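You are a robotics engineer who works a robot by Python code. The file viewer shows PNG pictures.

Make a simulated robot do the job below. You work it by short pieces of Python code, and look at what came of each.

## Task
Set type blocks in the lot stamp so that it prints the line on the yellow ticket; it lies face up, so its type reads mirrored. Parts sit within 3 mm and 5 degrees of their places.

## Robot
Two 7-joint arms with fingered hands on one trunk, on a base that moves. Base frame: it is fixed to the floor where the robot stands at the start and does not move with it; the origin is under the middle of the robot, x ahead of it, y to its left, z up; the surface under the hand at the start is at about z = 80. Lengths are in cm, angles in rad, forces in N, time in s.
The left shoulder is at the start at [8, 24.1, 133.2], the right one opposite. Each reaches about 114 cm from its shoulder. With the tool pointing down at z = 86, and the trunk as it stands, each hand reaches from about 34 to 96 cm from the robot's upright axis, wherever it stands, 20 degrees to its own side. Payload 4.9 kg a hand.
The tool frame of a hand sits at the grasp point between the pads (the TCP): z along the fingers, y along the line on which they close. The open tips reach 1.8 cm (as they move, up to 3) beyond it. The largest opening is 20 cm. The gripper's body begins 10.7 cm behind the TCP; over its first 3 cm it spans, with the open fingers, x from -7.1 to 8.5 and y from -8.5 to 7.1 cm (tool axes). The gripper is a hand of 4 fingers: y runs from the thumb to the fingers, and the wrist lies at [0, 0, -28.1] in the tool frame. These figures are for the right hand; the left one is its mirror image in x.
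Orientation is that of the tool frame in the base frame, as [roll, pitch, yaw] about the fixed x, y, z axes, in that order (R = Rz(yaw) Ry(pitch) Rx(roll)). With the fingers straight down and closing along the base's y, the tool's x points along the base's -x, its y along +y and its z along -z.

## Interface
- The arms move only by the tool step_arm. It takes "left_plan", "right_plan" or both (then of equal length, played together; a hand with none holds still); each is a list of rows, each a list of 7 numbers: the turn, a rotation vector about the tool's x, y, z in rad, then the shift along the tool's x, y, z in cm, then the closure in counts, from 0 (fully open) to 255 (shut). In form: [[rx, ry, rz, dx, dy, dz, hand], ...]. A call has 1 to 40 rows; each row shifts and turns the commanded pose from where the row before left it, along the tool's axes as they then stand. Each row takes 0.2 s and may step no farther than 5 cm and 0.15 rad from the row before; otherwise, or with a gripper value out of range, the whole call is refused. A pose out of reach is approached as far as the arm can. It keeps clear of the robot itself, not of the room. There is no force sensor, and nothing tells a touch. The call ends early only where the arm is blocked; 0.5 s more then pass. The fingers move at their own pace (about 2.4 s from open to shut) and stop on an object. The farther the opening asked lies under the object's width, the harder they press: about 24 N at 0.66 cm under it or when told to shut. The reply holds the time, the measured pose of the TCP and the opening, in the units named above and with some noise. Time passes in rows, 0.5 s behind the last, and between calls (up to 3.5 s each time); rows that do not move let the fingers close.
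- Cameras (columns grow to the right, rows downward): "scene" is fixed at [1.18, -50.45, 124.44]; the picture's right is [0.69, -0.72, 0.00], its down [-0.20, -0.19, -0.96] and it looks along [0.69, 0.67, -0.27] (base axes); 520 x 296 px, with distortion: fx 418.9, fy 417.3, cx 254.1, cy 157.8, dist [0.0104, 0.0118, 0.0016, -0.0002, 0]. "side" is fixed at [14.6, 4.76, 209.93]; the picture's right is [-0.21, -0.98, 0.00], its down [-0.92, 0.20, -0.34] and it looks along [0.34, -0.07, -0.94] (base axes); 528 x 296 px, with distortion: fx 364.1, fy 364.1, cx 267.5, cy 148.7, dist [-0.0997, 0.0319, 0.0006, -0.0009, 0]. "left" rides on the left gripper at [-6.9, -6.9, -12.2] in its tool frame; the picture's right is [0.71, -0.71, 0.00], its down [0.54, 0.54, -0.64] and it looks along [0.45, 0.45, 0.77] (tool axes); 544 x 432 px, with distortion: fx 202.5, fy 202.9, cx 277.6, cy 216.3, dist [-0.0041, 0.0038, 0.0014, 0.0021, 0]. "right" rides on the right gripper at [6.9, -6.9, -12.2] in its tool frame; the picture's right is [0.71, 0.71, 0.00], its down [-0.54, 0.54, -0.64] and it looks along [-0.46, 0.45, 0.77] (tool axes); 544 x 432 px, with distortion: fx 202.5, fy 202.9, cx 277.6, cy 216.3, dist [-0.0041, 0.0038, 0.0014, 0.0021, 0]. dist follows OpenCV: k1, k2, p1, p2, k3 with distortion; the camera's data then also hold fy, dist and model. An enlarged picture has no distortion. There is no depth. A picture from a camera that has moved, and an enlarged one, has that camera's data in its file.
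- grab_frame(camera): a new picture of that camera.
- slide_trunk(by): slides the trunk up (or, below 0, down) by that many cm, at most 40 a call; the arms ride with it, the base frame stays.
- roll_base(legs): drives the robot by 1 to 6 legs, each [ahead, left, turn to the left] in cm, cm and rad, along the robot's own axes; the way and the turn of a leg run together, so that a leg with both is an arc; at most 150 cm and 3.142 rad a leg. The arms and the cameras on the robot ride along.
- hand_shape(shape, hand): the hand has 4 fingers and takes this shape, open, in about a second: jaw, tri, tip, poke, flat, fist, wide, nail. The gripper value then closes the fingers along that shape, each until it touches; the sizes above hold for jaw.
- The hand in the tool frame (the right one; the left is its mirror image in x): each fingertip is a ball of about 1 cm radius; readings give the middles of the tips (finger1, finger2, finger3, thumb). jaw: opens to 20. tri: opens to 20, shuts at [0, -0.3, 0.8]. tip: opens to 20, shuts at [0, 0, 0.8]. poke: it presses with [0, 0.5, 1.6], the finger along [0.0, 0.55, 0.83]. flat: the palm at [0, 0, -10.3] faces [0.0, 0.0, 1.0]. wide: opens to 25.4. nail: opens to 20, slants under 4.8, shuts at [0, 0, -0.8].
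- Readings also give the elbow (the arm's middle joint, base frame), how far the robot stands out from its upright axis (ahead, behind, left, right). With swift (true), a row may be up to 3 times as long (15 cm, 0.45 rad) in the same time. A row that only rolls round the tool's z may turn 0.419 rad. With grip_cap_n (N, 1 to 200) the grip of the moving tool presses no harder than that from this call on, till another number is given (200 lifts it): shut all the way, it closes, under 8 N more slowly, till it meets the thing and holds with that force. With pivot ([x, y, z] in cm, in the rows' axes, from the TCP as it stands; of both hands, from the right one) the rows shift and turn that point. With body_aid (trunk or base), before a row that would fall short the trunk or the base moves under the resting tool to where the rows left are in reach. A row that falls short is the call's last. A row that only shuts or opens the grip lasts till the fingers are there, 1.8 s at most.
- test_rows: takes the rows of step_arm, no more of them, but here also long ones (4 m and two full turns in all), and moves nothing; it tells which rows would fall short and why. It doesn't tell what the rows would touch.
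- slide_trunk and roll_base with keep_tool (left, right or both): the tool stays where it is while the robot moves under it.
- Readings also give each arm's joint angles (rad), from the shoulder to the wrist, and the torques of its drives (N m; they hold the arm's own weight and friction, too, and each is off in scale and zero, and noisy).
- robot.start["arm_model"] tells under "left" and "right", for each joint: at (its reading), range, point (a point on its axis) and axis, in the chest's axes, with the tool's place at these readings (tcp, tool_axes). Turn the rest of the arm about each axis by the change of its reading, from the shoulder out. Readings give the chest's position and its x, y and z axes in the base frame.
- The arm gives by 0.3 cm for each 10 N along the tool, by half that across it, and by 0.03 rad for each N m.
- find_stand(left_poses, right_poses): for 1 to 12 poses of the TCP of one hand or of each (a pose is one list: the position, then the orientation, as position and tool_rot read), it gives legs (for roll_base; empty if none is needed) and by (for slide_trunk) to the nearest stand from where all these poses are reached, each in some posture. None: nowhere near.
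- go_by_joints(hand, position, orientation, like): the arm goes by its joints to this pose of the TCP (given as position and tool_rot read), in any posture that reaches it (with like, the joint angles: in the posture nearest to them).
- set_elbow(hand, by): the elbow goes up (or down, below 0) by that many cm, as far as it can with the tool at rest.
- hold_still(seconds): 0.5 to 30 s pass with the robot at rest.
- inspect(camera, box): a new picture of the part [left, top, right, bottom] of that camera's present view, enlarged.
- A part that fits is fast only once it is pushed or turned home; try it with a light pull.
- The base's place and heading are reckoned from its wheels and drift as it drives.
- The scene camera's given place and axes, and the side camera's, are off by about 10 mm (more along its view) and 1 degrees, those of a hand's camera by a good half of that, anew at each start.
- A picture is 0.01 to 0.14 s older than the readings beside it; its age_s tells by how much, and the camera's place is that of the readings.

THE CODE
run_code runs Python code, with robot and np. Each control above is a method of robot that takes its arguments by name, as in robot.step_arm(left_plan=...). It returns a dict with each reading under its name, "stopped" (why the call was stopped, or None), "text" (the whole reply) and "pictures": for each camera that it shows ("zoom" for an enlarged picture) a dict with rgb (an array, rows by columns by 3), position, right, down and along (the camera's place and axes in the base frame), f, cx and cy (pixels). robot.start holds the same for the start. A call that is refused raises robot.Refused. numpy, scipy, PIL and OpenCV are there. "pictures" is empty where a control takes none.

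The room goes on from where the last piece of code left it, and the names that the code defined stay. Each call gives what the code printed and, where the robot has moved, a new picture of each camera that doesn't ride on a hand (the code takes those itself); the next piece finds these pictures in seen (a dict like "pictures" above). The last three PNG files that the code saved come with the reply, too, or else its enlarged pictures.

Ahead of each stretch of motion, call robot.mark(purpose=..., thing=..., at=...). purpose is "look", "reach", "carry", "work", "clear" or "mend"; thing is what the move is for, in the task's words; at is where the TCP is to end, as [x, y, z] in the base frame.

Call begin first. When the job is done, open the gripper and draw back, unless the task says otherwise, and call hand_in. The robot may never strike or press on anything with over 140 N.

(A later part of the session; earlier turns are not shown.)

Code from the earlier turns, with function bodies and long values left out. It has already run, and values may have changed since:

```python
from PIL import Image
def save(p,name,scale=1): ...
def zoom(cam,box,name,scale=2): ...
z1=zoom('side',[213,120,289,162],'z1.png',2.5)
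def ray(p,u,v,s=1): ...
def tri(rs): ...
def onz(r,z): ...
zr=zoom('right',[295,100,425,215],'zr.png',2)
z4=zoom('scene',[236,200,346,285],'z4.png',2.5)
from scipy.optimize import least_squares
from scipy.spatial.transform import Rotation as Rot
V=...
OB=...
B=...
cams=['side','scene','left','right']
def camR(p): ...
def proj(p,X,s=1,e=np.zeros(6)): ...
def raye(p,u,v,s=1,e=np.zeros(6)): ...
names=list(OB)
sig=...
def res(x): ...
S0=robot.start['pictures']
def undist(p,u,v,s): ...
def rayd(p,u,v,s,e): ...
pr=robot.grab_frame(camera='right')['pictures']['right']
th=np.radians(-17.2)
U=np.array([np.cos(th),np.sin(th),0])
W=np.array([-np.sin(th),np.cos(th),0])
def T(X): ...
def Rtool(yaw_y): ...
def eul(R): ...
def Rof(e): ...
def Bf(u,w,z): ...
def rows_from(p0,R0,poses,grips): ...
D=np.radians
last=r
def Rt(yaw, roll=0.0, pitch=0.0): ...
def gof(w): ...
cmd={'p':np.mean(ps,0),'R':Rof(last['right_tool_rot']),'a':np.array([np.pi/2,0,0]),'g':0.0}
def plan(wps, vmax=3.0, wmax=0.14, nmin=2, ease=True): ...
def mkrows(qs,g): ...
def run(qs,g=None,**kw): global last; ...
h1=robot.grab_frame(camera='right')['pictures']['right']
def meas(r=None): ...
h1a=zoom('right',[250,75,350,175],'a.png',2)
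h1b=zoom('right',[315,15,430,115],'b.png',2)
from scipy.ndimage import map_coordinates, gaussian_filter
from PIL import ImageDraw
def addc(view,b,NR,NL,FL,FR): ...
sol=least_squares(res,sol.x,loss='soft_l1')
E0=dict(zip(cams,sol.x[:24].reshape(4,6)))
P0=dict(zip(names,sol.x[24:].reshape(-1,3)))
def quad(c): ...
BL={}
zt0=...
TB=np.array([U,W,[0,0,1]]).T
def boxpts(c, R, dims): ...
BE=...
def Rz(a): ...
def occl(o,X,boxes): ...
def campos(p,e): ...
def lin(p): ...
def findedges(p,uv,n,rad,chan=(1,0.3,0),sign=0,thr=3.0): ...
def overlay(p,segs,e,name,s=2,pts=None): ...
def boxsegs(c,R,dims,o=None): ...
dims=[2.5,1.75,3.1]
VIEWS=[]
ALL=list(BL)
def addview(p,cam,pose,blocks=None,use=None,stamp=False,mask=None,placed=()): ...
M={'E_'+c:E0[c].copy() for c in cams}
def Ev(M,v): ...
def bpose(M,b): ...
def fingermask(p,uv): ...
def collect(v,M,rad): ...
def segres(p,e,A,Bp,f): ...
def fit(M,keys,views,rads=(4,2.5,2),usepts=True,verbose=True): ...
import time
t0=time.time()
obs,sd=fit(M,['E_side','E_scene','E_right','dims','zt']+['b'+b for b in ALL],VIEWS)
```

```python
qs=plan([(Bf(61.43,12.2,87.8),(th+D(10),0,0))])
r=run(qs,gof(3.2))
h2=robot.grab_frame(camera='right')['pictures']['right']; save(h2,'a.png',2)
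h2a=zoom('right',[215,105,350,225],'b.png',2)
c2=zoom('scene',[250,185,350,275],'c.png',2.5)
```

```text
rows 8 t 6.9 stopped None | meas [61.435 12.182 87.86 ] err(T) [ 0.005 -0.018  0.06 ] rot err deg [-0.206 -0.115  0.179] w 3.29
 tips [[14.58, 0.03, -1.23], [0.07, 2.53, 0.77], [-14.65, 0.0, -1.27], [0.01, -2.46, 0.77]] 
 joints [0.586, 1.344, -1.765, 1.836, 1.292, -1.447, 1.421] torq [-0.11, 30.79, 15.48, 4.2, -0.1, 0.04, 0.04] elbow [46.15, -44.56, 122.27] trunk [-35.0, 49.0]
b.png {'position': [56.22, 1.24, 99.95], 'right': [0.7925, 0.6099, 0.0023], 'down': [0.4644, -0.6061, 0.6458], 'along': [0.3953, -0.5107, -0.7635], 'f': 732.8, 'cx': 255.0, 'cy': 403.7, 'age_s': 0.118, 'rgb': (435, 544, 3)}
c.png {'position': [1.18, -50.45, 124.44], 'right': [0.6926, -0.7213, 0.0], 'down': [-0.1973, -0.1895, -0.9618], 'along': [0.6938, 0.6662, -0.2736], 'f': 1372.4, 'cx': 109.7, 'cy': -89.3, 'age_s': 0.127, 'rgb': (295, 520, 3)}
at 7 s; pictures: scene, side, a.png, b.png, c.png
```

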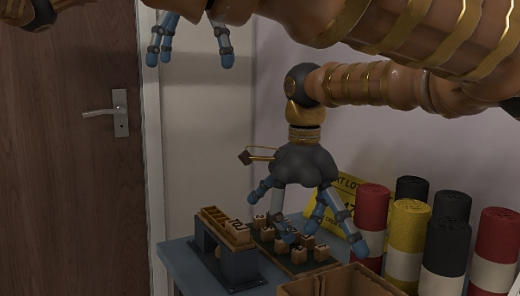

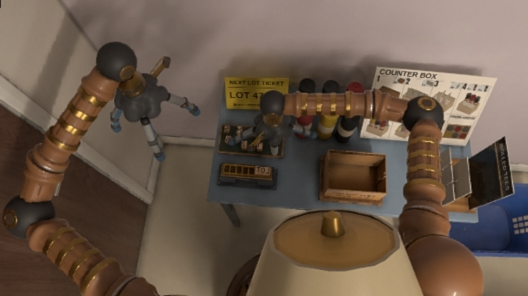

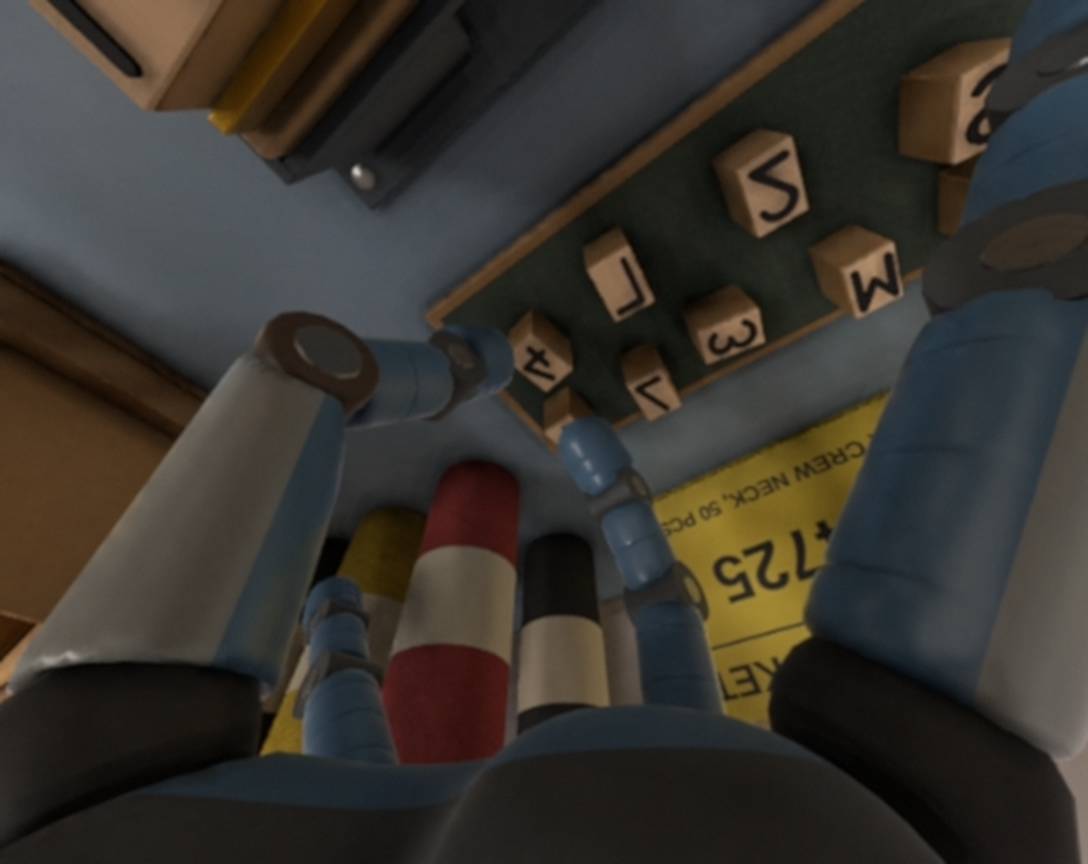

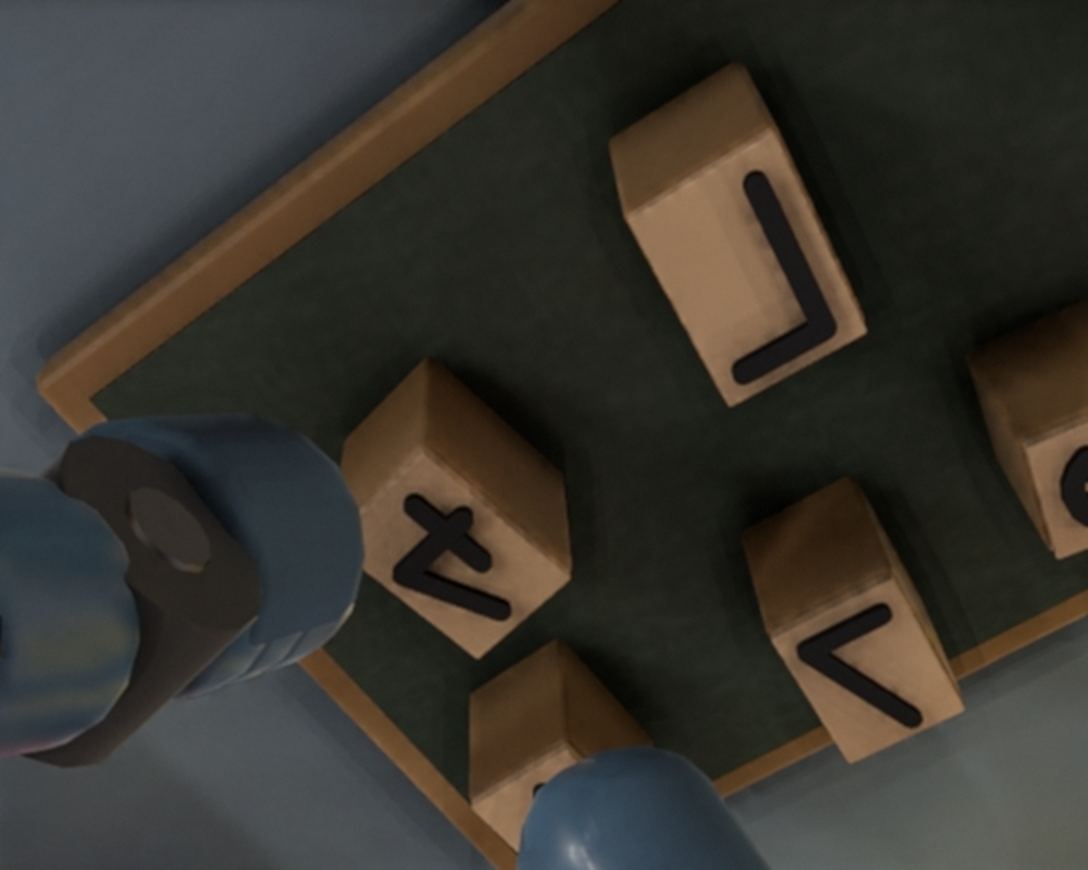

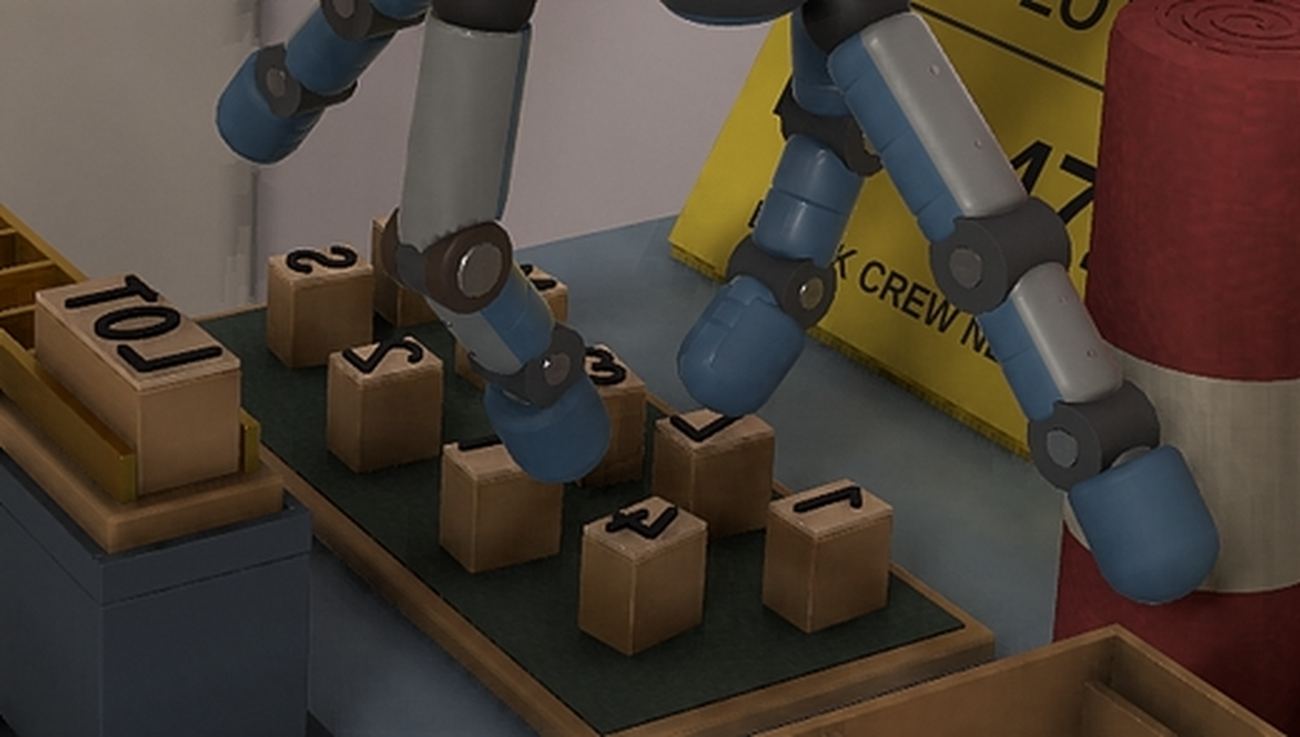

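```python
h2b=zoom('right',[330,50,470,180],'b.png',2)
h2c=zoom('right',[210,150,330,265],'c.png',2)
addview(h2a,'right','r2',use=['4','L','7']);addview(h2b,'right','r2',use=['2','3','M'])
obs,sd=fit(M,['E_side','E_scene','E_right','dims','zt']+['b'+b for b in ALL],VIEWS,rads=(9,5,2.5,2))
for k in M: print(k,M[k],sd.get(k))
def tips(r):
    p,R=meas(r); return p+np.array(r['right_fingertips'])@R.T
def circ(c,rad,o):
    d=c-o; L=np.linalg.norm(d); d=d/L; a=np.cross(d,[0.3,0.5,0.8]);a/=np.linalg.norm(a);b=np.cross(d,a)
    cc=c-d*rad*rad/L; rr=rad*np.sqrt(1-(rad/L)**2)
    P=[cc+rr*(a*np.cos(t)+b*np.sin(t)) for t in np.linspace(0,2*np.pi,37)]
    return [(P[i],P[i+1],(255,255,0)) for i in range(36)]
def traysegs(M,o,bl=None): return sum([boxsegs(*bpose(M,b),M['dims'],o) for b in (bl or ALL)],[])
r2=last
for p,e,nm,s in [(h2c,M['E_right']+M['P_r2'],'a.png',2),(c2,M['E_scene'],'b.png',2.5),(h2a,M['E_right']+M['P_r2'],'c.png',2)]:
    o=campos(p,e); tp=tips(r2)
    overlay(p,traysegs(M,o)+sum([circ(c,1.0,o) for c in (tp if p is c2 else tp[[1,3]])],[]),e,nm,s)
```

```text
b.png {'position': [56.22, 1.24, 99.95], 'right': [0.7925, 0.6099, 0.0023], 'down': [0.4644, -0.6061, 0.6458], 'along': [0.3953, -0.5107, -0.7635], 'f': 676.6, 'cx': -135.1, 'cy': 556.1, 'age_s': 0.118, 'rgb': (435, 544, 3)}
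c.png {'position': [56.22, 1.24, 99.95], 'right': [0.7925, 0.6099, 0.0023], 'down': [0.4644, -0.6061, 0.6458], 'along': [0.3953, -0.5107, -0.7635], 'f': 765.9, 'cx': 301.4, 'cy': 251.2, 'age_s': 0.118, 'rgb': (435, 544, 3)}
rms/n per view [('s', 0.12, 294), ('c', 0.25, 203), ('r0', 0.28, 206), ('r1', 0.17, 209), ('r1', 0.14, 186), ('r2', 0.28, 108), ('r2', 0.13, 105)]
E_side [-0.287  0.109 -1.851  0.005 -0.006  0.005] [0.512 0.544 0.504 0.004 0.004 0.005]
E_scene [ 0.161  0.165 -1.328 -0.007  0.012 -0.018] [0.425 0.449 0.314 0.003 0.005 0.003]
E_left [-0.129  0.339  0.667 -0.006 -0.003  0.001] None
E_right [ 0.491 -0.02   0.264 -0.006  0.017  0.006] [0.122 0.272 0.327 0.002 0.003 0.004]
b4 [61.451 12.177  0.187] [0.069 0.078 0.01 ]
bL [60.449 17.044 -0.064] [0.079 0.084 0.008]
b2 [60.555 23.048 -0.016] [0.097 0.088 0.008]
b7 [66.186 15.736 -0.035] [0.071 0.068 0.01 ]
b5 [66.264 30.325 -0.049] [0.122 0.085 0.013]
b1 [66.162 10.876  0.052] [0.065 0.066 0.013]
b3 [65.266 19.898  1.418] [0.083 0.073 0.011]
bS [62.121 29.28  -0.109] [0.119 0.091 0.012]
bM [66.239 25.457  0.034] [0.101 0.078 0.008]
dims [2.587 1.783 2.77 ] [0.008 0.006 0.016]
zt [83.491] [0.419]
P_r0 [ 0.001 -0.006  0.005  0.    -0.001  0.   ] [0.03  0.03  0.03  0.001 0.001 0.001]
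P_r1 [ 0.028  0.013 -0.001 -0.001  0.001  0.   ] [0.027 0.026 0.027 0.001 0.001 0.001]
P_r2 [-0.026 -0.008 -0.004  0.    -0.001 -0.001] [0.027 0.027 0.028 0.001 0.001 0.001]
at 7 s; pictures: a.png, b.png, c.png
```

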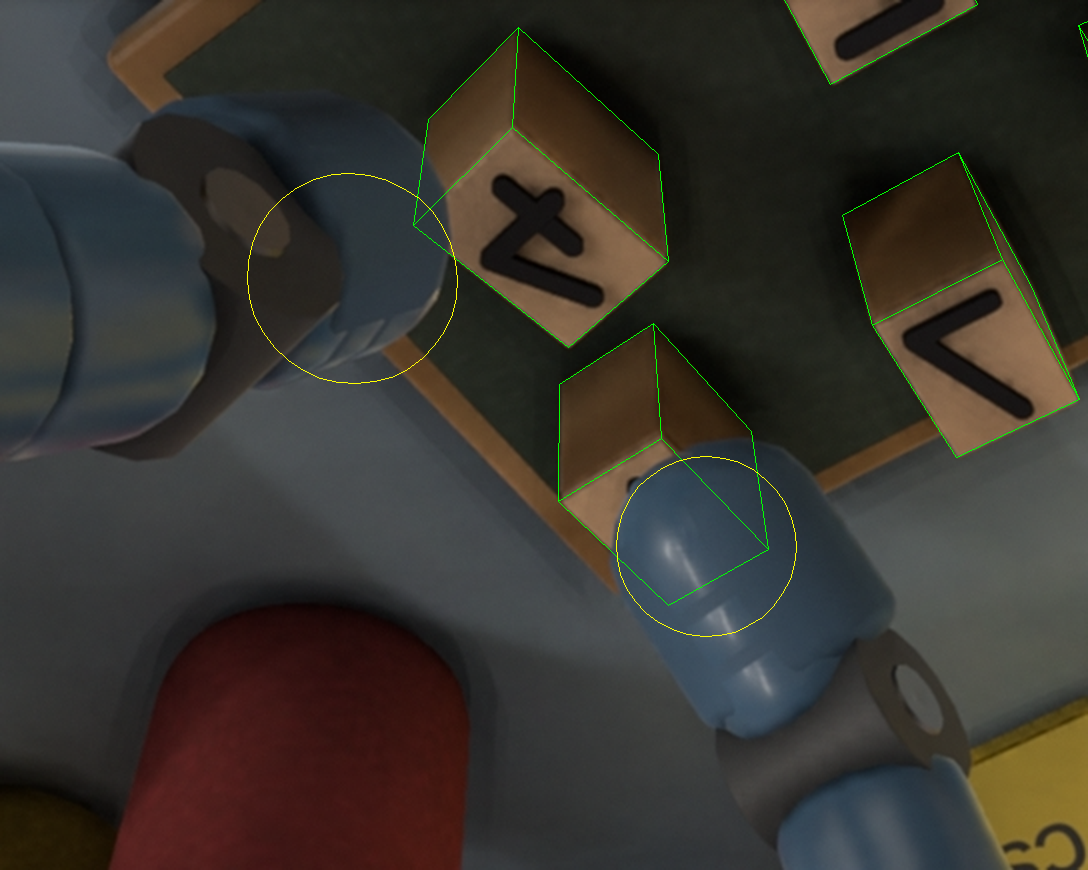

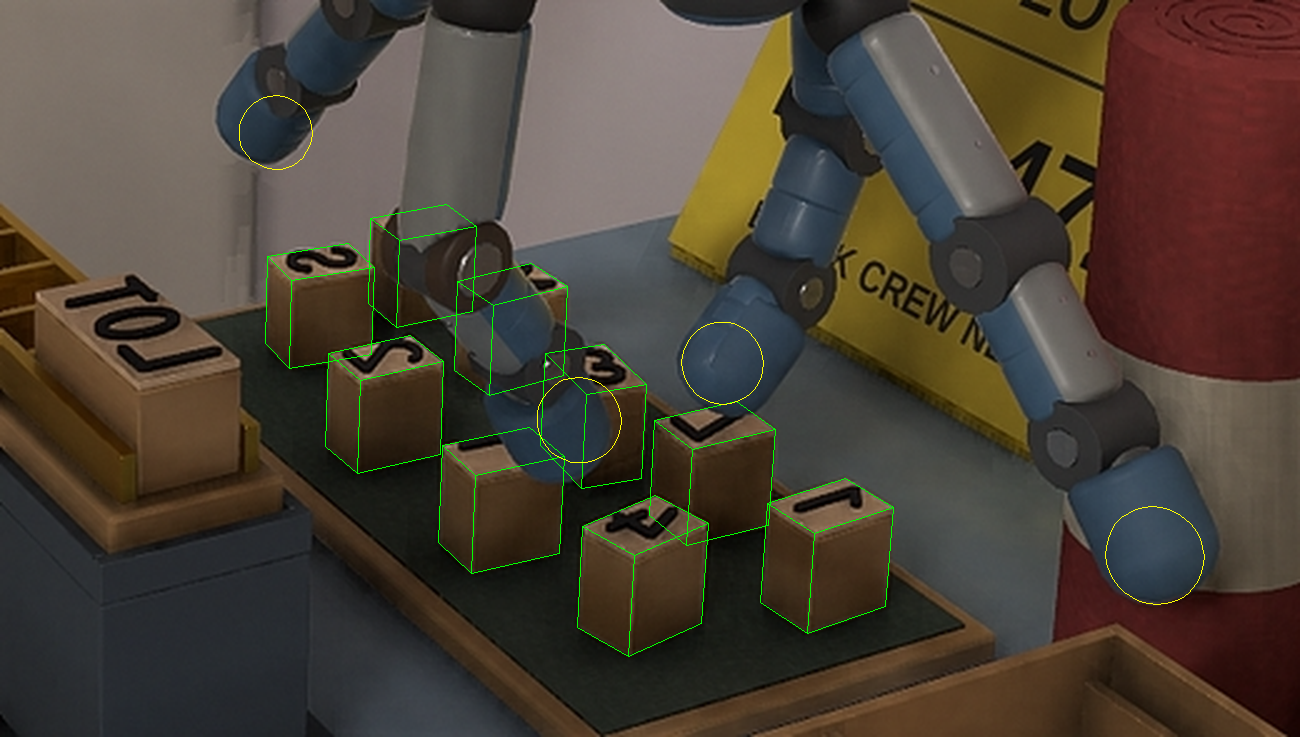

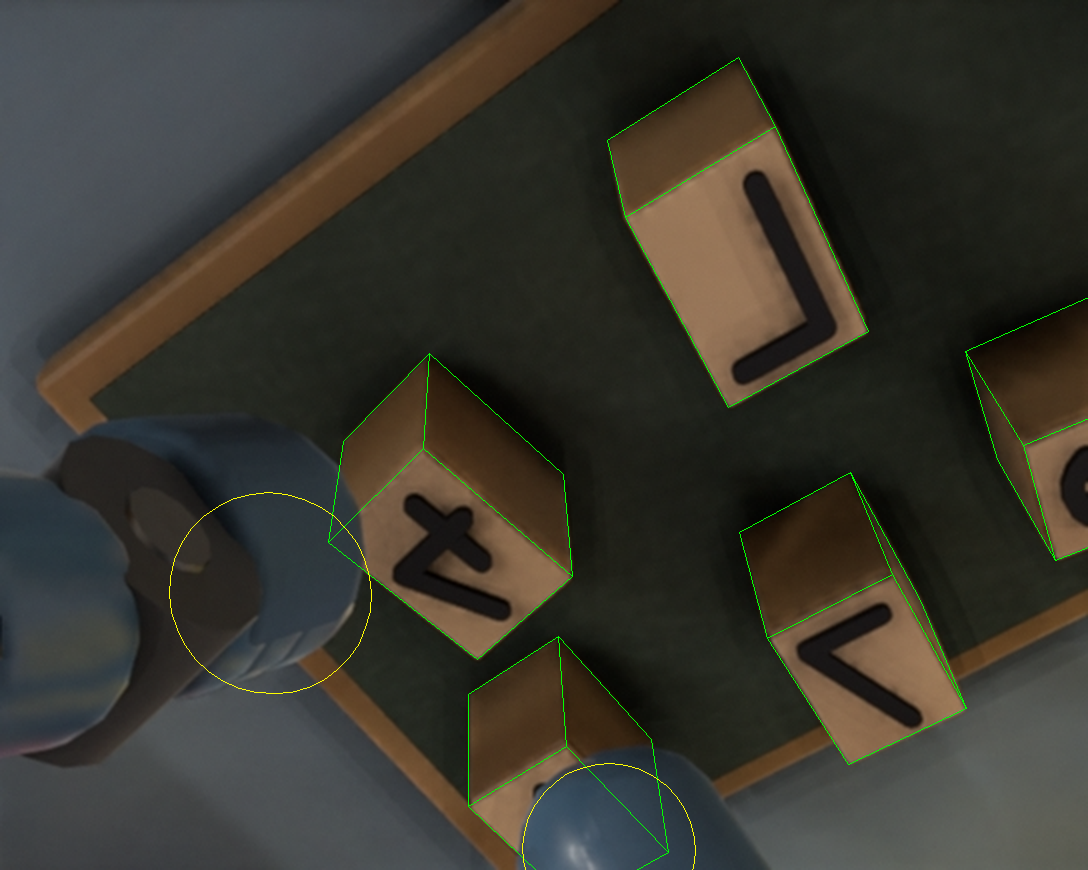

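```python
c0=dict(position=c2['position'],right=c2['right'],down=c2['down'],along=c2['along'],f=985.9,cx=-105.3,cy=372.6)
rA={'right_position':[67.23,-23.44,119.55],'right_tool_rot':[-3.141,-0.002,-3.141],'right_fingertips':[[14.42,0.03,-1.13],[-0.02,10.92,0.86],[-14.34,0.03,-1.01],[0.03,-11.02,0.86]]}
FO=[ # picture, scale, cam, pose key, reading, finger, slant key, points
(h2c,2,'right','r2',r2,1,0,[(690,695),(650,645),(618,590),(609,558),(615,517),(635,480),(665,458),(705,443),(745,440),(785,450),(815,480),(850,530),(885,585)]),
(h2c,2,'right','r2',r2,3,1,[(270,92),(325,91),(370,107),(410,138),(440,180),(451,215),(451,252),(438,297),(405,337),(360,358),(300,378)]),
(c2,2.5,'scene','',r2,1,0,[(715,298),(695,322),(680,348),(679,375),(692,400),(715,413),(738,416),(760,408),(780,380),(800,345)]),
(c2,2.5,'scene','',r2,3,1,[(486,412),(497,437),(515,462),(540,480),(565,483),(590,472),(606,450),(611,428),(603,402)]),
(c2,2.5,'scene','',r2,2,2,[(1070,495),(1090,540),(1110,580),(1130,598),(1155,603),(1185,595),(1210,575),(1220,545),(1212,510),(1190,465)]),
(c2,2.5,'scene','',r2,0,2,[(245,60),(228,85),(217,112),(222,138),(240,157),(265,164),(290,152),(308,130)]),
(c0,2,'scene','',rA,1,3,[(220,295),(217,330),(225,350),(250,362),(275,355),(289,330),(291,300)]),
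(c0,2,'scene','',rA,3,3,[(872,335),(869,380),(880,408),(915,419),(950,408),(964,380),(968,335)]),
(c0,2,'scene','',rA,0,2,[(310,260),(296,300),(300,335),(320,353),(345,357),(375,340),(392,310),(402,275)]),
(c0,2,'scene','',rA,2,2,[(672,280),(678,308),(700,322),(730,315),(744,290)])]
RAD={0:np.array([1.,0,0]),1:np.array([0,1.,0]),2:np.array([-1.,0,0]),3:np.array([0,-1.,0])}
def fframe(i,sl):
    rad=RAD[i]; z=np.array([0,0,1.]); ax=z*np.cos(sl)-rad*np.sin(sl); nrm=-rad*np.cos(sl)-z*np.sin(sl)  # nrm: toward the pad
    return np.array([np.cross(nrm,ax),nrm,ax]).T
def fingres(N):
    out=[]; a,b,c,n0,a0,bt=N['fs']
    for p,s,cam,pk,r,i,sk,pts in FO:
        e=N['E_'+cam]+N.get('P_'+pk,0); pp,R=meas(r); F=R@fframe(i,N['sl'][sk]); cen=pp+R@np.array(r['right_fingertips'][i])+F@np.array([0,n0,a0])
        Rc=camR(p)@Rot.from_rotvec(e[3:]).as_matrix(); o=campos(p,e); uv=(np.array(pts,float)+.5)/s-.5
        d=np.c_[(uv[:,0]-p['cx'])/p['f'],(uv[:,1]-p['cy'])/p['f'],np.ones(len(uv))]@Rc.T
        sc=np.array([a,b,c]); oo=(o-cen)@F/sc; dd=d@F/sc; dd/=np.linalg.norm(dd,axis=1)[:,None]
        ez=np.array([0,0,-1.]); A=-oo-(dd@-oo)[:,None]*dd; Bv=ez-(dd@ez)[:,None]*dd
        t=np.clip(-(A*Bv).sum(1)/(Bv*Bv).sum(1),0,1.6/c); out.append((np.linalg.norm(A+t[:,None]*Bv,axis=1)-1)/0.05)
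    out.append((N['fs'][3:]-[0,0,0])/[0.3,0.3,1])
    return np.concatenate(out)
M['fs']=np.array([1.25,1.1,1.1,0,0,0.]); M['sl']=np.radians([30,30,-35,0.])
EXTRA=[fingres]
def fit(M,keys,views,rads=(4,2.5,2),verbose=True,extra=()):
    for v in views:
        if v['cam']=='right' and 'P_'+v['pose'] not in M: M['P_'+v['pose']]=np.zeros(6)
    keys=list(keys)+[k for k in sorted({'P_'+v['pose'] for v in views if v['cam']=='right'}) if k not in keys]
    sz=[len(M[k]) for k in keys]; ix=np.r_[0,np.cumsum(sz)]
    def unpack(x):
        N=dict(M); N.update({k:x[ix[i]:ix[i+1]] for i,k in enumerate(keys)}); return N
    for rad in rads:
        obs=[collect(v,M,rad)+(collect_stamp(v,M,rad) if v['stamp'] else []) for v in views]
        def f(x,split=False):
            N=unpack(x); r=[]; rv=[]
            BP={b:boxpts(*bpose(N,b),N['dims']) for b in ALL}
            SS=stampsegs(N) if any(v['stamp'] for v in views) else None
            for v,ob in zip(views,obs):
                p=v['p'];e=Ev(N,v)
                if not ob: rv.append(np.zeros(0)); continue
                A=np.array([BP[o[1]][o[2]] if o[0]=='b' else SS[o[1]][0] for o in ob]);Bq=np.array([BP[o[1]][o[3]] if o[0]=='b' else SS[o[1]][1] for o in ob])
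                qa=proj(p,A,1,e);qb=proj(p,Bq,1,e);tg=qb-qa;n=np.stack([tg[:,1],-tg[:,0]],1)/np.linalg.norm(tg,axis=1)[:,None]
                rv.append(np.concatenate([((o[4]-qa[i])@n[i])*o[5] for i,o in enumerate(ob)]))
            if split: return rv
            r=[np.sign(a)*np.sqrt(2*np.log1p((a/0.7)**2/2))*0.7*2 for a in rv]
            for k in keys:
                if k.startswith('E_'): r.append(N[k]/(np.array(sig[k[2:]])*1.3))
                if k.startswith('P_'): r.append(N[k]/np.array([.03,.03,.03,.0012,.0012,.0012]))
            for ex in extra: r.append(ex(N))
            return np.concatenate(r)
        s=least_squares(f,np.concatenate([M[k] for k in keys]),x_scale='jac',max_nfev=20)
        M.update({k:np.array(v) for k,v in unpack(s.x).items()})
    if verbose: print('rms/n per view',[(v['pose'],round(float(np.sqrt(np.mean(a**2))),2) if len(a) else None,len(a)) for v,a in zip(views,f(s.x,True))])
    cov=np.linalg.pinv(s.jac.T@s.jac); sd=np.sqrt(np.diag(cov))
    return obs,{k:sd[ix[i]:ix[i+1]] for i,k in enumerate(keys)}
obs,sd=fit(M,['E_side','E_scene','E_right','dims','zt','fs','sl']+['b'+b for b in ALL],VIEWS,rads=(2.5,2),extra=EXTRA)
for k in M: print(k,M[k],sd.get(k))
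print(np.degrees(M['sl']),np.sqrt(np.mean(fingres(M)**2)))
```

```text
rms/n per view [('s', 0.12, 294), ('c', 0.26, 203), ('r0', 0.28, 206), ('r1', 0.17, 209), ('r1', 0.14, 186), ('r2', 0.27, 108), ('r2', 0.14, 105)]
E_side [-0.356  0.081 -1.027  0.006 -0.005  0.006] [0.308 0.355 0.165 0.003 0.002 0.001]
E_scene [ 0.083  0.161 -0.698 -0.008  0.016 -0.02 ] [0.085 0.095 0.066 0.001 0.001 0.001]
E_left [-0.129  0.339  0.667 -0.006 -0.003  0.001] None
E_right [ 0.555  0.107  0.466 -0.005  0.015  0.006] [0.039 0.04  0.045 0.001 0.001 0.001]
b4 [61.624 12.126  0.185] [0.019 0.016 0.005]
bL [60.633 16.963 -0.065] [0.019 0.018 0.003]
b2 [60.744 22.929 -0.017] [0.023 0.022 0.004]
b7 [66.334 15.659 -0.035] [0.02  0.017 0.004]
b5 [66.423 30.156 -0.05 ] [0.032 0.028 0.006]
b1 [66.307 10.83   0.051] [0.02  0.016 0.006]
b3 [65.424 19.795  1.417] [0.021 0.019 0.005]
bS [62.305 29.122 -0.11 ] [0.03  0.027 0.006]
bM [66.396 25.319  0.033] [0.026 0.024 0.004]
dims [2.571 1.772 2.754] [0.004 0.003 0.007]
zt [83.579] [0.036]
P_r0 [-0.008 -0.032  0.02   0.002 -0.002 -0.   ] [0.028 0.028 0.027 0.001 0.001 0.001]
P_r1 [ 0.04  -0.001  0.025 -0.001  0.002  0.001] [0.024 0.024 0.022 0.001 0.001 0.001]
P_r2 [-0.029  0.034 -0.044 -0.     0.    -0.   ] [0.025 0.025 0.023 0.001 0.001 0.001]
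fs [ 1.298  1.263  1.336 -0.308 -0.377 -0.   ] [0.02  0.018 0.09  0.022 0.077 1.   ]
sl [ 0.859  0.653 -0.592 -0.081] [0.042 0.035 0.03  0.024]
[ 49.211  37.399 -33.892  -4.661] 1.1556012676964822
at 7 s; pictures: none, as the robot has not moved
```

```python
def sdbox(X,c,R,dims):
    l,w,h=dims; q=np.abs((X-c)@R-np.array([0,0,-h/2]))-np.array([l,w,h])/2
    return np.linalg.norm(np.clip(q,0,None),axis=1)+np.minimum(q.max(1),0)
def handballs(width):
    out={}
    for i,nm in ((1,'finger'),(3,'thumb')):
        F=fframe(i,D(42)); c=RAD[i]*(width/2+0.92)+np.array([0,0,0.8])+F@np.array([0,-0.3,-0.38])
        out[nm]=(c-np.linspace(0,3.0,16)[:,None]*F[:,2],1.28)
    for i,nm in ((0,'side+x'),(2,'side-x')):
        F=fframe(i,D(-34)); c=RAD[i]*14.62+np.array([0,0,-1.25])+F@np.array([0,-0.3,-0.38])
        out[nm]=(c-np.linspace(0,14,40)[:,None]*F[:,2],1.35)
    return out
X,e=tri([rayd(S0['side'],916,328,3,M['E_side']),rayd(S0['scene'],1119,566,3,M['E_scene']),rayd(pr,589,281,2,M['E_right']),rayd(h1,475,529,2,M['E_right'])]); RED=X; print(T(RED),e)
def clear(p,R,width,blocks,show=1.0):
    o=[]
    for nm,(C,rad) in handballs(width).items():
        Xw=p+C@R.T
        for b in blocks:
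            d=sdbox(Xw,*bpose(M,b),M['dims']).min()-rad
            if d<show: o.append(f'{nm}-{b}:{d:.2f}')
        d=(np.linalg.norm(Xw[:,:2]-RED[:2],axis=1)).min()-2.95-rad
        if d<2: o.append(f'{nm}-red:{d:.2f}')
    return ' '.join(o)
def grasp(b,lat=0,dyaw=0,d=0.5,flip=False,lon=0):
    x=M['b'+b]; c,R=bpose(M,b); p=c+R@np.array([lon,lat,0.7-d]); return p,np.array([th+x[2]+dyaw+(np.pi if flip else 0),0,0])
for lat in (0,0.2,0.35):
  for dy in (0,2):
    p,a=grasp('4',lat,D(dy)); print('4',lat,dy,clear(p,Rt(*a),3.2,ALL))
rem=[b for b in ALL if b!='4']
for lat in (0,-0.2):
  for dy in (0,-5,-8,-10):
    p,a=grasp('7',lat,D(dy)); print('7',lat,dy,clear(p,Rt(*a),3.2,rem))
rem=[b for b in rem if b!='7']
p,a=grasp('2'); print('2',clear(p,Rt(*a),3.2,rem))
p,a=grasp('L'); print('L',clear(p,Rt(*a),3.2,rem))
for lat,dy in ((0.5,-6),(0.6,-8),(0.7,-8),(0.7,-4)):
    p,a=grasp('5',lat,D(dy)); print('5',lat,dy,clear(p,Rt(*a),3.0,rem))
```

```text
[69.014  1.507 98.836] [0.35, 0.09, 0.17, 0.28]
4 0 0 finger-4:0.43 finger-7:0.73 finger-1:-0.19 thumb-4:0.43 side-x-red:1.01
4 0 2 finger-4:0.43 finger-7:0.61 finger-1:-0.08 thumb-4:0.43 side-x-red:0.59
4 0.2 0 finger-4:0.43 finger-7:0.54 finger-1:0.01 thumb-4:0.43 side-x-red:1.01
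4 0.2 2 finger-4:0.43 finger-7:0.42 finger-1:0.12 thumb-4:0.43 side-x-red:0.58
4 0.35 0 finger-4:0.43 finger-7:0.40 finger-1:0.16 thumb-4:0.43 side-x-red:1.01
4 0.35 2 finger-4:0.43 finger-7:0.27 finger-1:0.27 thumb-4:0.43 side-x-red:0.58
7 0 0 finger-7:0.43 thumb-L:-0.50 thumb-7:0.43 side+x-5:0.58 side-x-red:-1.12
7 0 -5 finger-7:0.42 thumb-L:-0.51 thumb-7:0.42 side+x-5:0.63 side-x-red:0.09
7 0 -8 finger-7:0.40 thumb-L:-0.50 thumb-7:0.40 side+x-5:0.91 side-x-red:0.80
7 0 -10 finger-7:0.39 thumb-L:-0.49 thumb-7:0.39 side-x-red:1.27
7 -0.2 0 finger-7:0.43 thumb-L:-0.43 thumb-7:0.43 side+x-5:0.58 side-x-red:-1.12
7 -0.2 -5 finger-7:0.42 thumb-L:-0.51 thumb-7:0.42 side+x-5:0.63 side-x-red:0.07
7 -0.2 -8 finger-7:0.40 thumb-L:-0.50 thumb-7:0.40 side+x-5:0.91 side-x-red:0.77
7 -0.2 -10 finger-7:0.39 thumb-L:-0.48 thumb-7:0.39 side-x-red:1.23
2 finger-2:0.43 finger-3:0.44 finger-M:0.40 thumb-2:0.43
L finger-L:0.43 finger-3:0.65 thumb-L:0.43
5 0.5 -6 finger-5:0.32 thumb-5:0.32 thumb-S:-0.06
5 0.6 -8 finger-5:0.30 thumb-5:0.31 thumb-S:0.14
5 0.7 -8 finger-5:0.30 thumb-5:0.32 thumb-S:0.24
5 0.7 -4 finger-5:0.32 thumb-5:0.32 thumb-S:0.04
at 7 s; pictures: none, as the robot has not moved
```

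```python
c3=zoom('scene',[268,214,328,252],'a.png',2.5)
def fingsegs(r,o,idx=(1,3),sl=None):
    pp,R=meas(r); S=[]
    for i in idx:
        F=R@fframe(i,sl[i]); cen=pp+R@np.array(r['right_fingertips'][i])+F@np.array([0,M['fs'][3],M['fs'][4]])
        for t in (0,1.0): S+=circ(cen-t*F[:,2],1.28,o)
    return S
e=M['E_scene']; overlay(c3,fingsegs(r2,campos(c3,e),sl={1:D(42),3:D(42)}),e,'b.png',2.5)
e=M['E_right']+M['P_r2']; overlay(h2c,fingsegs(r2,campos(h2c,e),sl={1:D(42),3:D(42)}),e,'c.png',2)
```

```text
a.png {'position': [1.18, -50.45, 124.44], 'right': [0.6926, -0.7213, 0.0], 'down': [-0.1973, -0.1895, -0.9618], 'along': [0.6938, 0.6662, -0.2736], 'f': 3247.7, 'cx': -80.2, 'cy': -437.0, 'age_s': 0.127, 'rgb': (295, 520, 3)}
at 7 s; pictures: a.png, b.png, c.png
```

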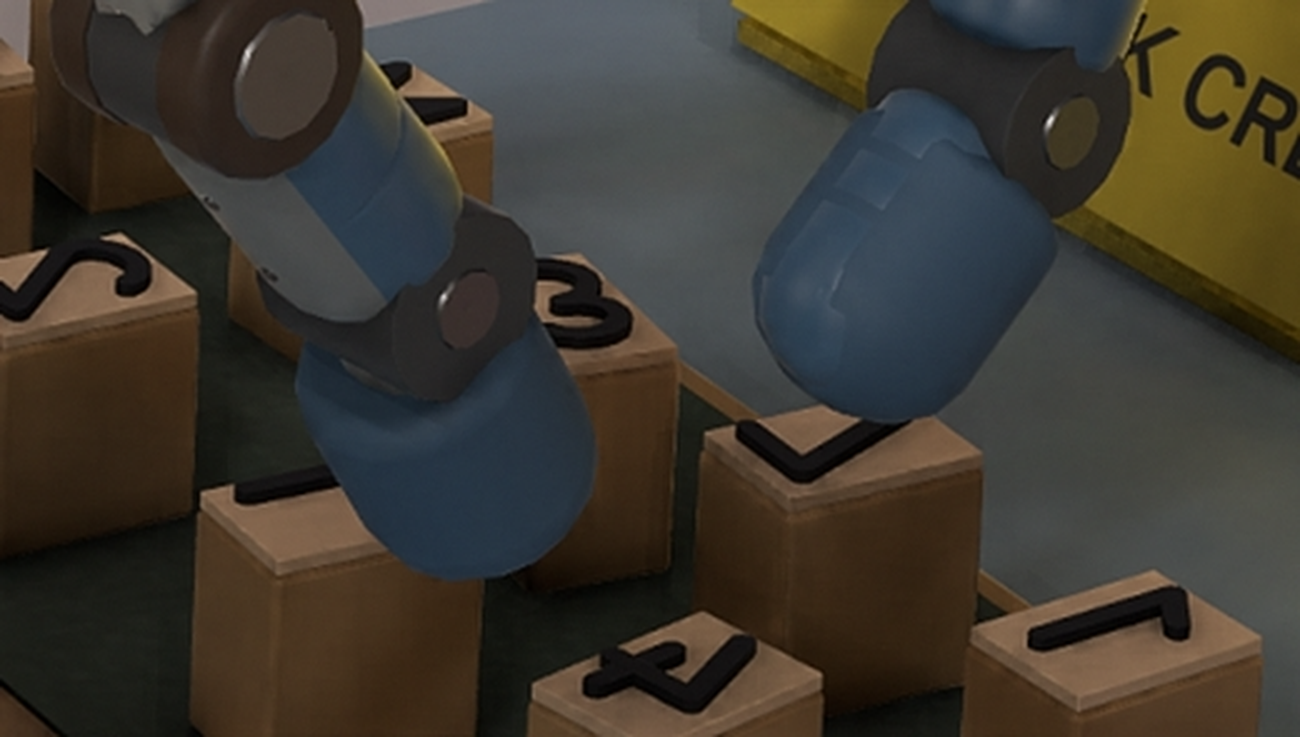

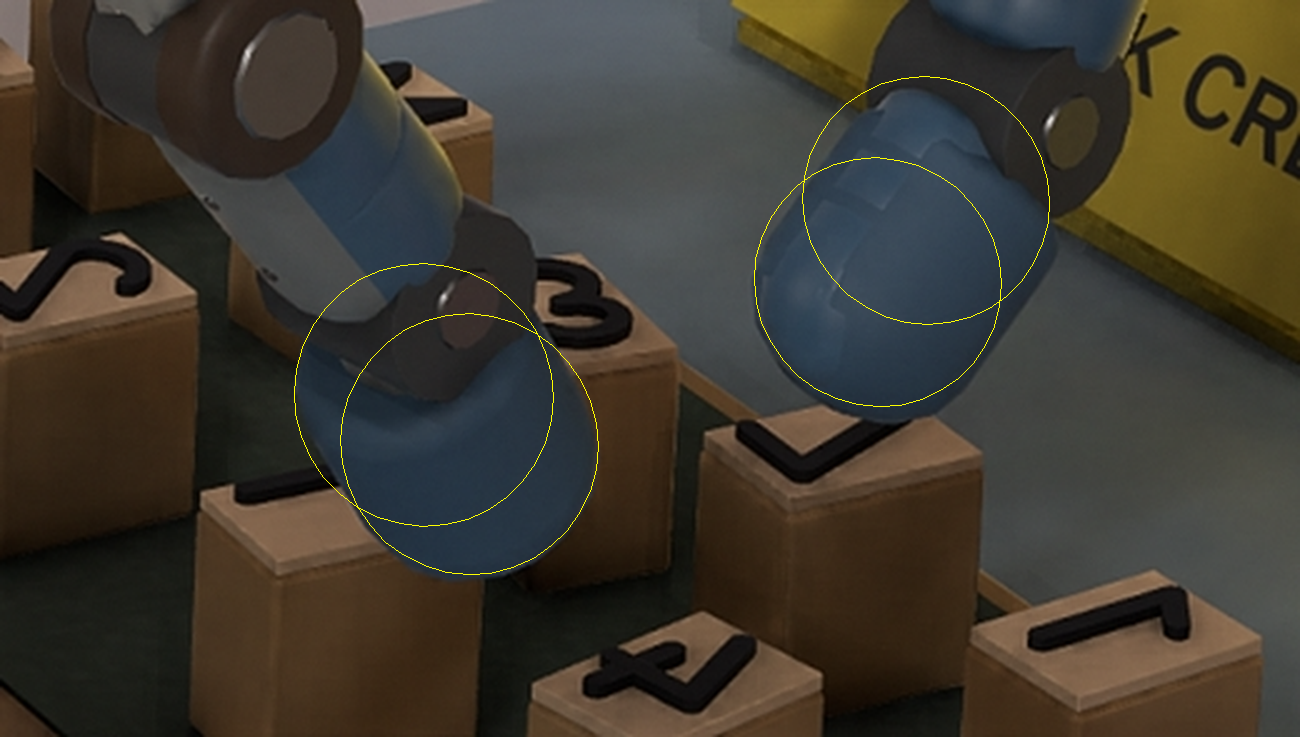

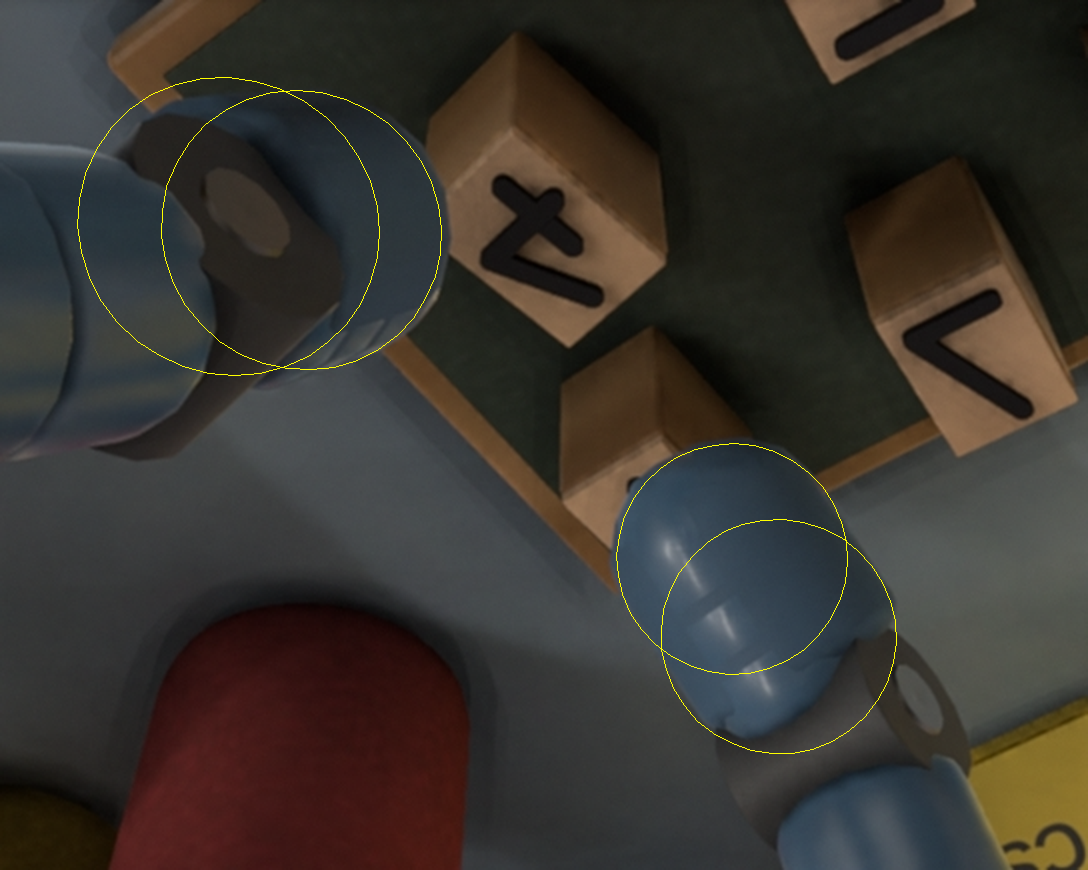

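```python
rem=['L','7','1','3','M','S']
for b in 'L7':
    best=[]
    for lat in np.arange(-0.6,0.61,0.15):
      for dy in range(-14,15,2):
        p,a=grasp(b,lat,D(dy),d=0.4); R=Rt(*a); m=9
        for nm,(C,rad) in handballs(2.85).items():
            Xw=p+C@R.T
            for o in rem:
                if o!=b: m=min(m,sdbox(Xw,*bpose(M,o),M['dims']).min()-rad)
            m=min(m,(np.linalg.norm(Xw[:,:2]-RED[:2],axis=1)).min()-2.95-rad-0.2)
        best.append((round(m,2),round(lat,2),dy,round(abs(lat)+2.6*abs(np.sin(D(dy))),2)))
    print(b,sorted([x for x in best if x[3]<0.75],reverse=True)[:8])
p,a=grasp('4',0.35,D(1),d=0.5); print(T(p),np.degrees(a),clear(p,Rt(*a),3.2,ALL))
robot.mark(purpose='reach',thing='type block 4',at=p.tolist())
r=run(plan([(p+[0,0,1.8]-np.array([0,0,0.05]),a),(p-np.array([0,0,0.05]),a)],vmax=1.3),gof(3.2)); r3=r
h3=zoom('right',[210,140,330,265],'a.png',2)
c4=zoom('scene',[268,222,338,272],'b.png',2.5)
```

```text
L [(np.float64(-0.01), np.float64(0.0), 12, np.float64(0.54)), (np.float64(-0.03), np.float64(0.6), 2, np.float64(0.69)), (np.float64(-0.04), np.float64(0.45), 4, np.float64(0.63)), (np.float64(-0.05), np.float64(0.3), 6, np.float64(0.57)), (np.float64(-0.05), np.float64(0.15), 10, np.float64(0.6)), (np.float64(-0.05), np.float64(0.15), 8, np.float64(0.51)), (np.float64(-0.05), np.float64(0.0), 10, np.float64(0.45)), (np.float64(-0.05), np.float64(-0.15), 12, np.float64(0.69))]
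7 [(np.float64(-0.25), np.float64(0.0), -14, np.float64(0.63)), (np.float64(-0.27), np.float64(0.0), -12, np.float64(0.54)), (np.float64(-0.27), np.float64(-0.15), -12, np.float64(0.69)), (np.float64(-0.28), np.float64(0.15), -12, np.float64(0.69)), (np.float64(-0.28), np.float64(-0.45), -6, np.float64(0.72)), (np.float64(-0.29), np.float64(0.15), -10, np.float64(0.6)), (np.float64(-0.29), np.float64(0.0), -10, np.float64(0.45)), (np.float64(-0.29), np.float64(-0.15), -10, np.float64(0.6))]
[61.56  12.47  83.779] [-5.583  0.     0.   ] finger-4:0.43 finger-7:0.34 finger-1:0.21 thumb-4:0.43 side-x-red:0.79
rows 6 t 8.4 stopped None | meas [61.378 12.3   83.86 ] err(T) [-0.182 -0.17   0.131] rot err deg [-0.091 -0.229  0.364] w 3.29
 tips [[14.58, 0.03, -1.23], [0.07, 2.53, 0.77], [-14.65, 0.0, -1.27], [0.01, -2.46, 0.77]] 
 joints [0.571, 1.306, -1.81, 1.787, 1.248, -1.403, 1.379] torq [-0.97, 28.91, 14.73, 4.63, -0.04, 0.06, -0.04] elbow [46.42, -44.16, 120.5] trunk [-35.0, 49.0]
a.png {'position': [56.28, 1.33, 96.0], 'right': [0.7757, 0.6311, -0.0014], 'down': [0.4821, -0.591, 0.6468], 'along': [0.4074, -0.5024, -0.7627], 'f': 704.7, 'cx': 299.0, 'cy': 265.9, 'age_s': 0.128, 'rgb': (435, 544, 3)}
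b.png {'position': [1.18, -50.45, 124.44], 'right': [0.6926, -0.7213, 0.0], 'down': [-0.1973, -0.1895, -0.9618], 'along': [0.6938, 0.6662, -0.2736], 'f': 2475.0, 'cx': -28.8, 'cy': -380.5, 'age_s': 0.137, 'rgb': (295, 520, 3)}
at 8 s; pictures: scene, side, a.png, b.png
```

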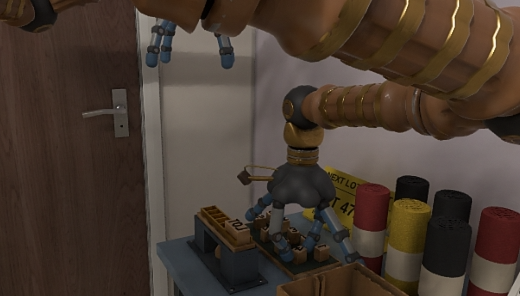

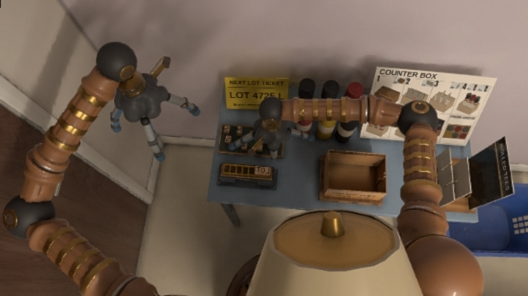

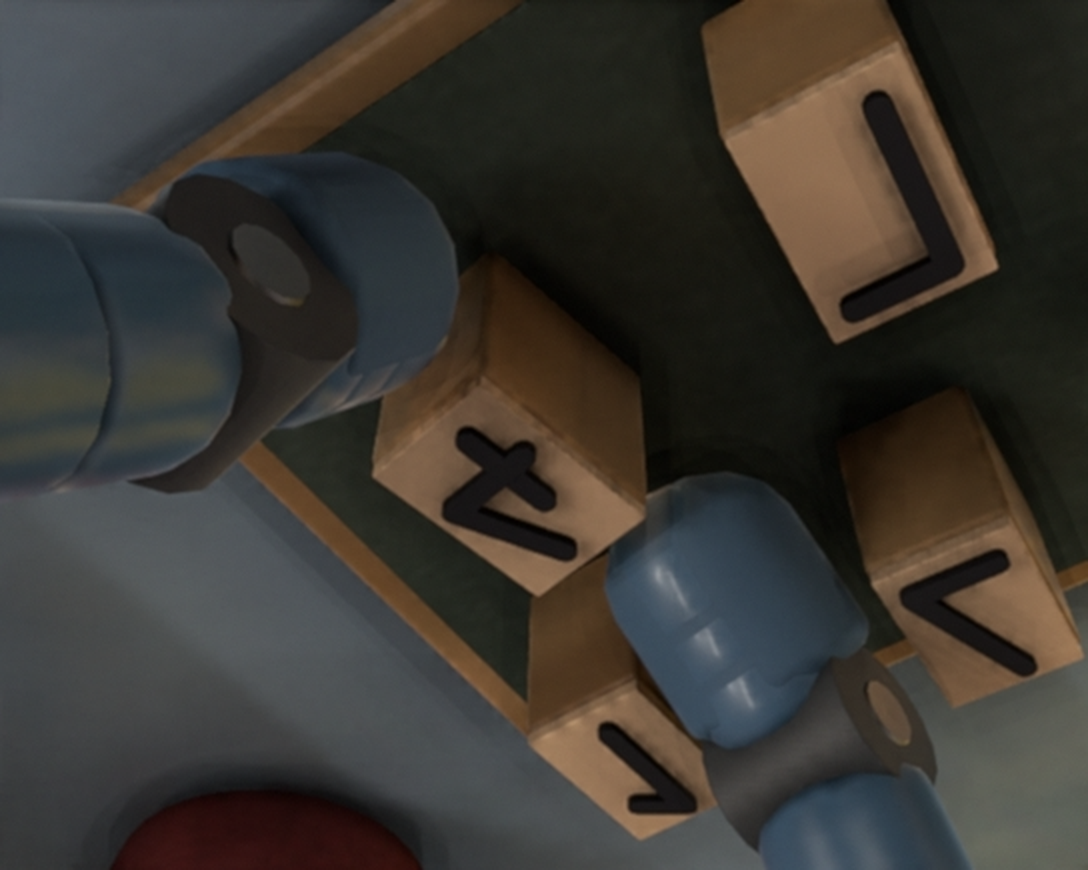

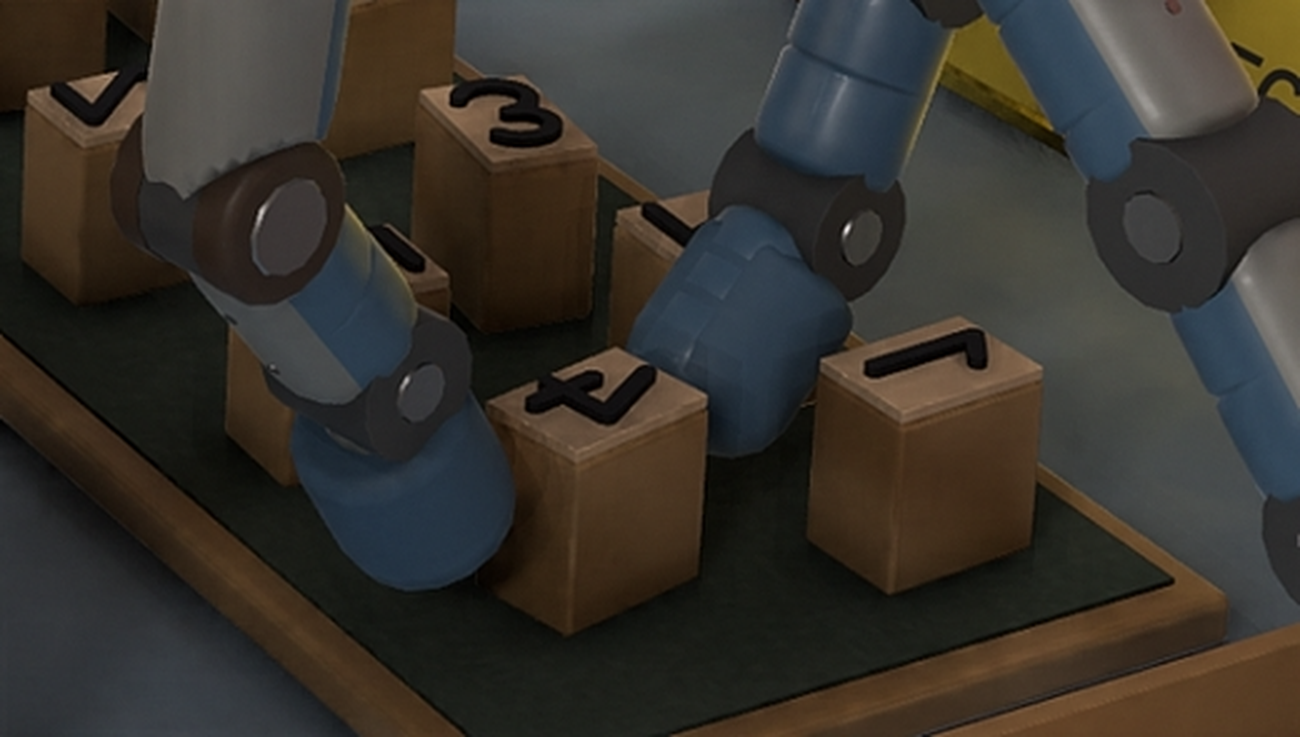

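```python
addview(h3,'right','r3',use=['4','L','7','1'])
M2=dict(M); obs,sd=fit(M2,['b4','b1','bL','b7'],[VIEWS[-1]],rads=(4,2)); 
for k in ['b4','b1','bL','b7']: print(k,M2[k]-M[k])
p1=cmd['p']+U*0.15+np.array([0,0,-0.05])
r=run([np.r_[p1,cmd['a']]]*3,[gof(3.2),255,255],grip_cap_n=10); r4=r
h4=zoom('right',[210,140,330,265],'a.png',2)
c5=zoom('scene',[268,222,338,272],'b.png',2.5)
```

```text
rms/n per view [('r3', 0.25, 92)]
b4 [ 0.116 -0.021 -0.001]
b1 [ 0.126 -0.019 -0.005]
bL [ 0.039 -0.     0.   ]
b7 [0.031 0.003 0.   ]
rows 3 t 10.0 stopped None | meas [61.636 12.411 83.76 ] err(T) [-0.074 -0.059  0.081] rot err deg [-0.091 -0.229  0.364] w 2.38
 tips [[12.85, -0.06, -0.11], [0.0, 2.1, 0.74], [-12.93, 0.04, -0.1], [0.02, -2.01, 0.72]] 
 joints [0.572, 1.304, -1.81, 1.782, 1.248, -1.401, 1.374] torq [-0.61, 29.87, 14.84, 4.13, 0.04, -0.11, 0.07] elbow [46.17, -44.17, 120.46] trunk [-35.0, 49.0]
a.png {'position': [56.32, 1.22, 96.03], 'right': [0.776, 0.6308, -0.002], 'down': [0.4827, -0.5918, 0.6456], 'along': [0.406, -0.5019, -0.7637], 'f': 704.7, 'cx': 299.0, 'cy': 265.9, 'age_s': 0.121, 'rgb': (435, 544, 3)}
b.png {'position': [1.18, -50.45, 124.44], 'right': [0.6926, -0.7213, 0.0], 'down': [-0.1973, -0.1895, -0.9618], 'along': [0.6938, 0.6662, -0.2736], 'f': 2475.0, 'cx': -28.8, 'cy': -380.5, 'age_s': 0.13, 'rgb': (295, 520, 3)}
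at 10 s; pictures: scene, side, a.png, b.png
```

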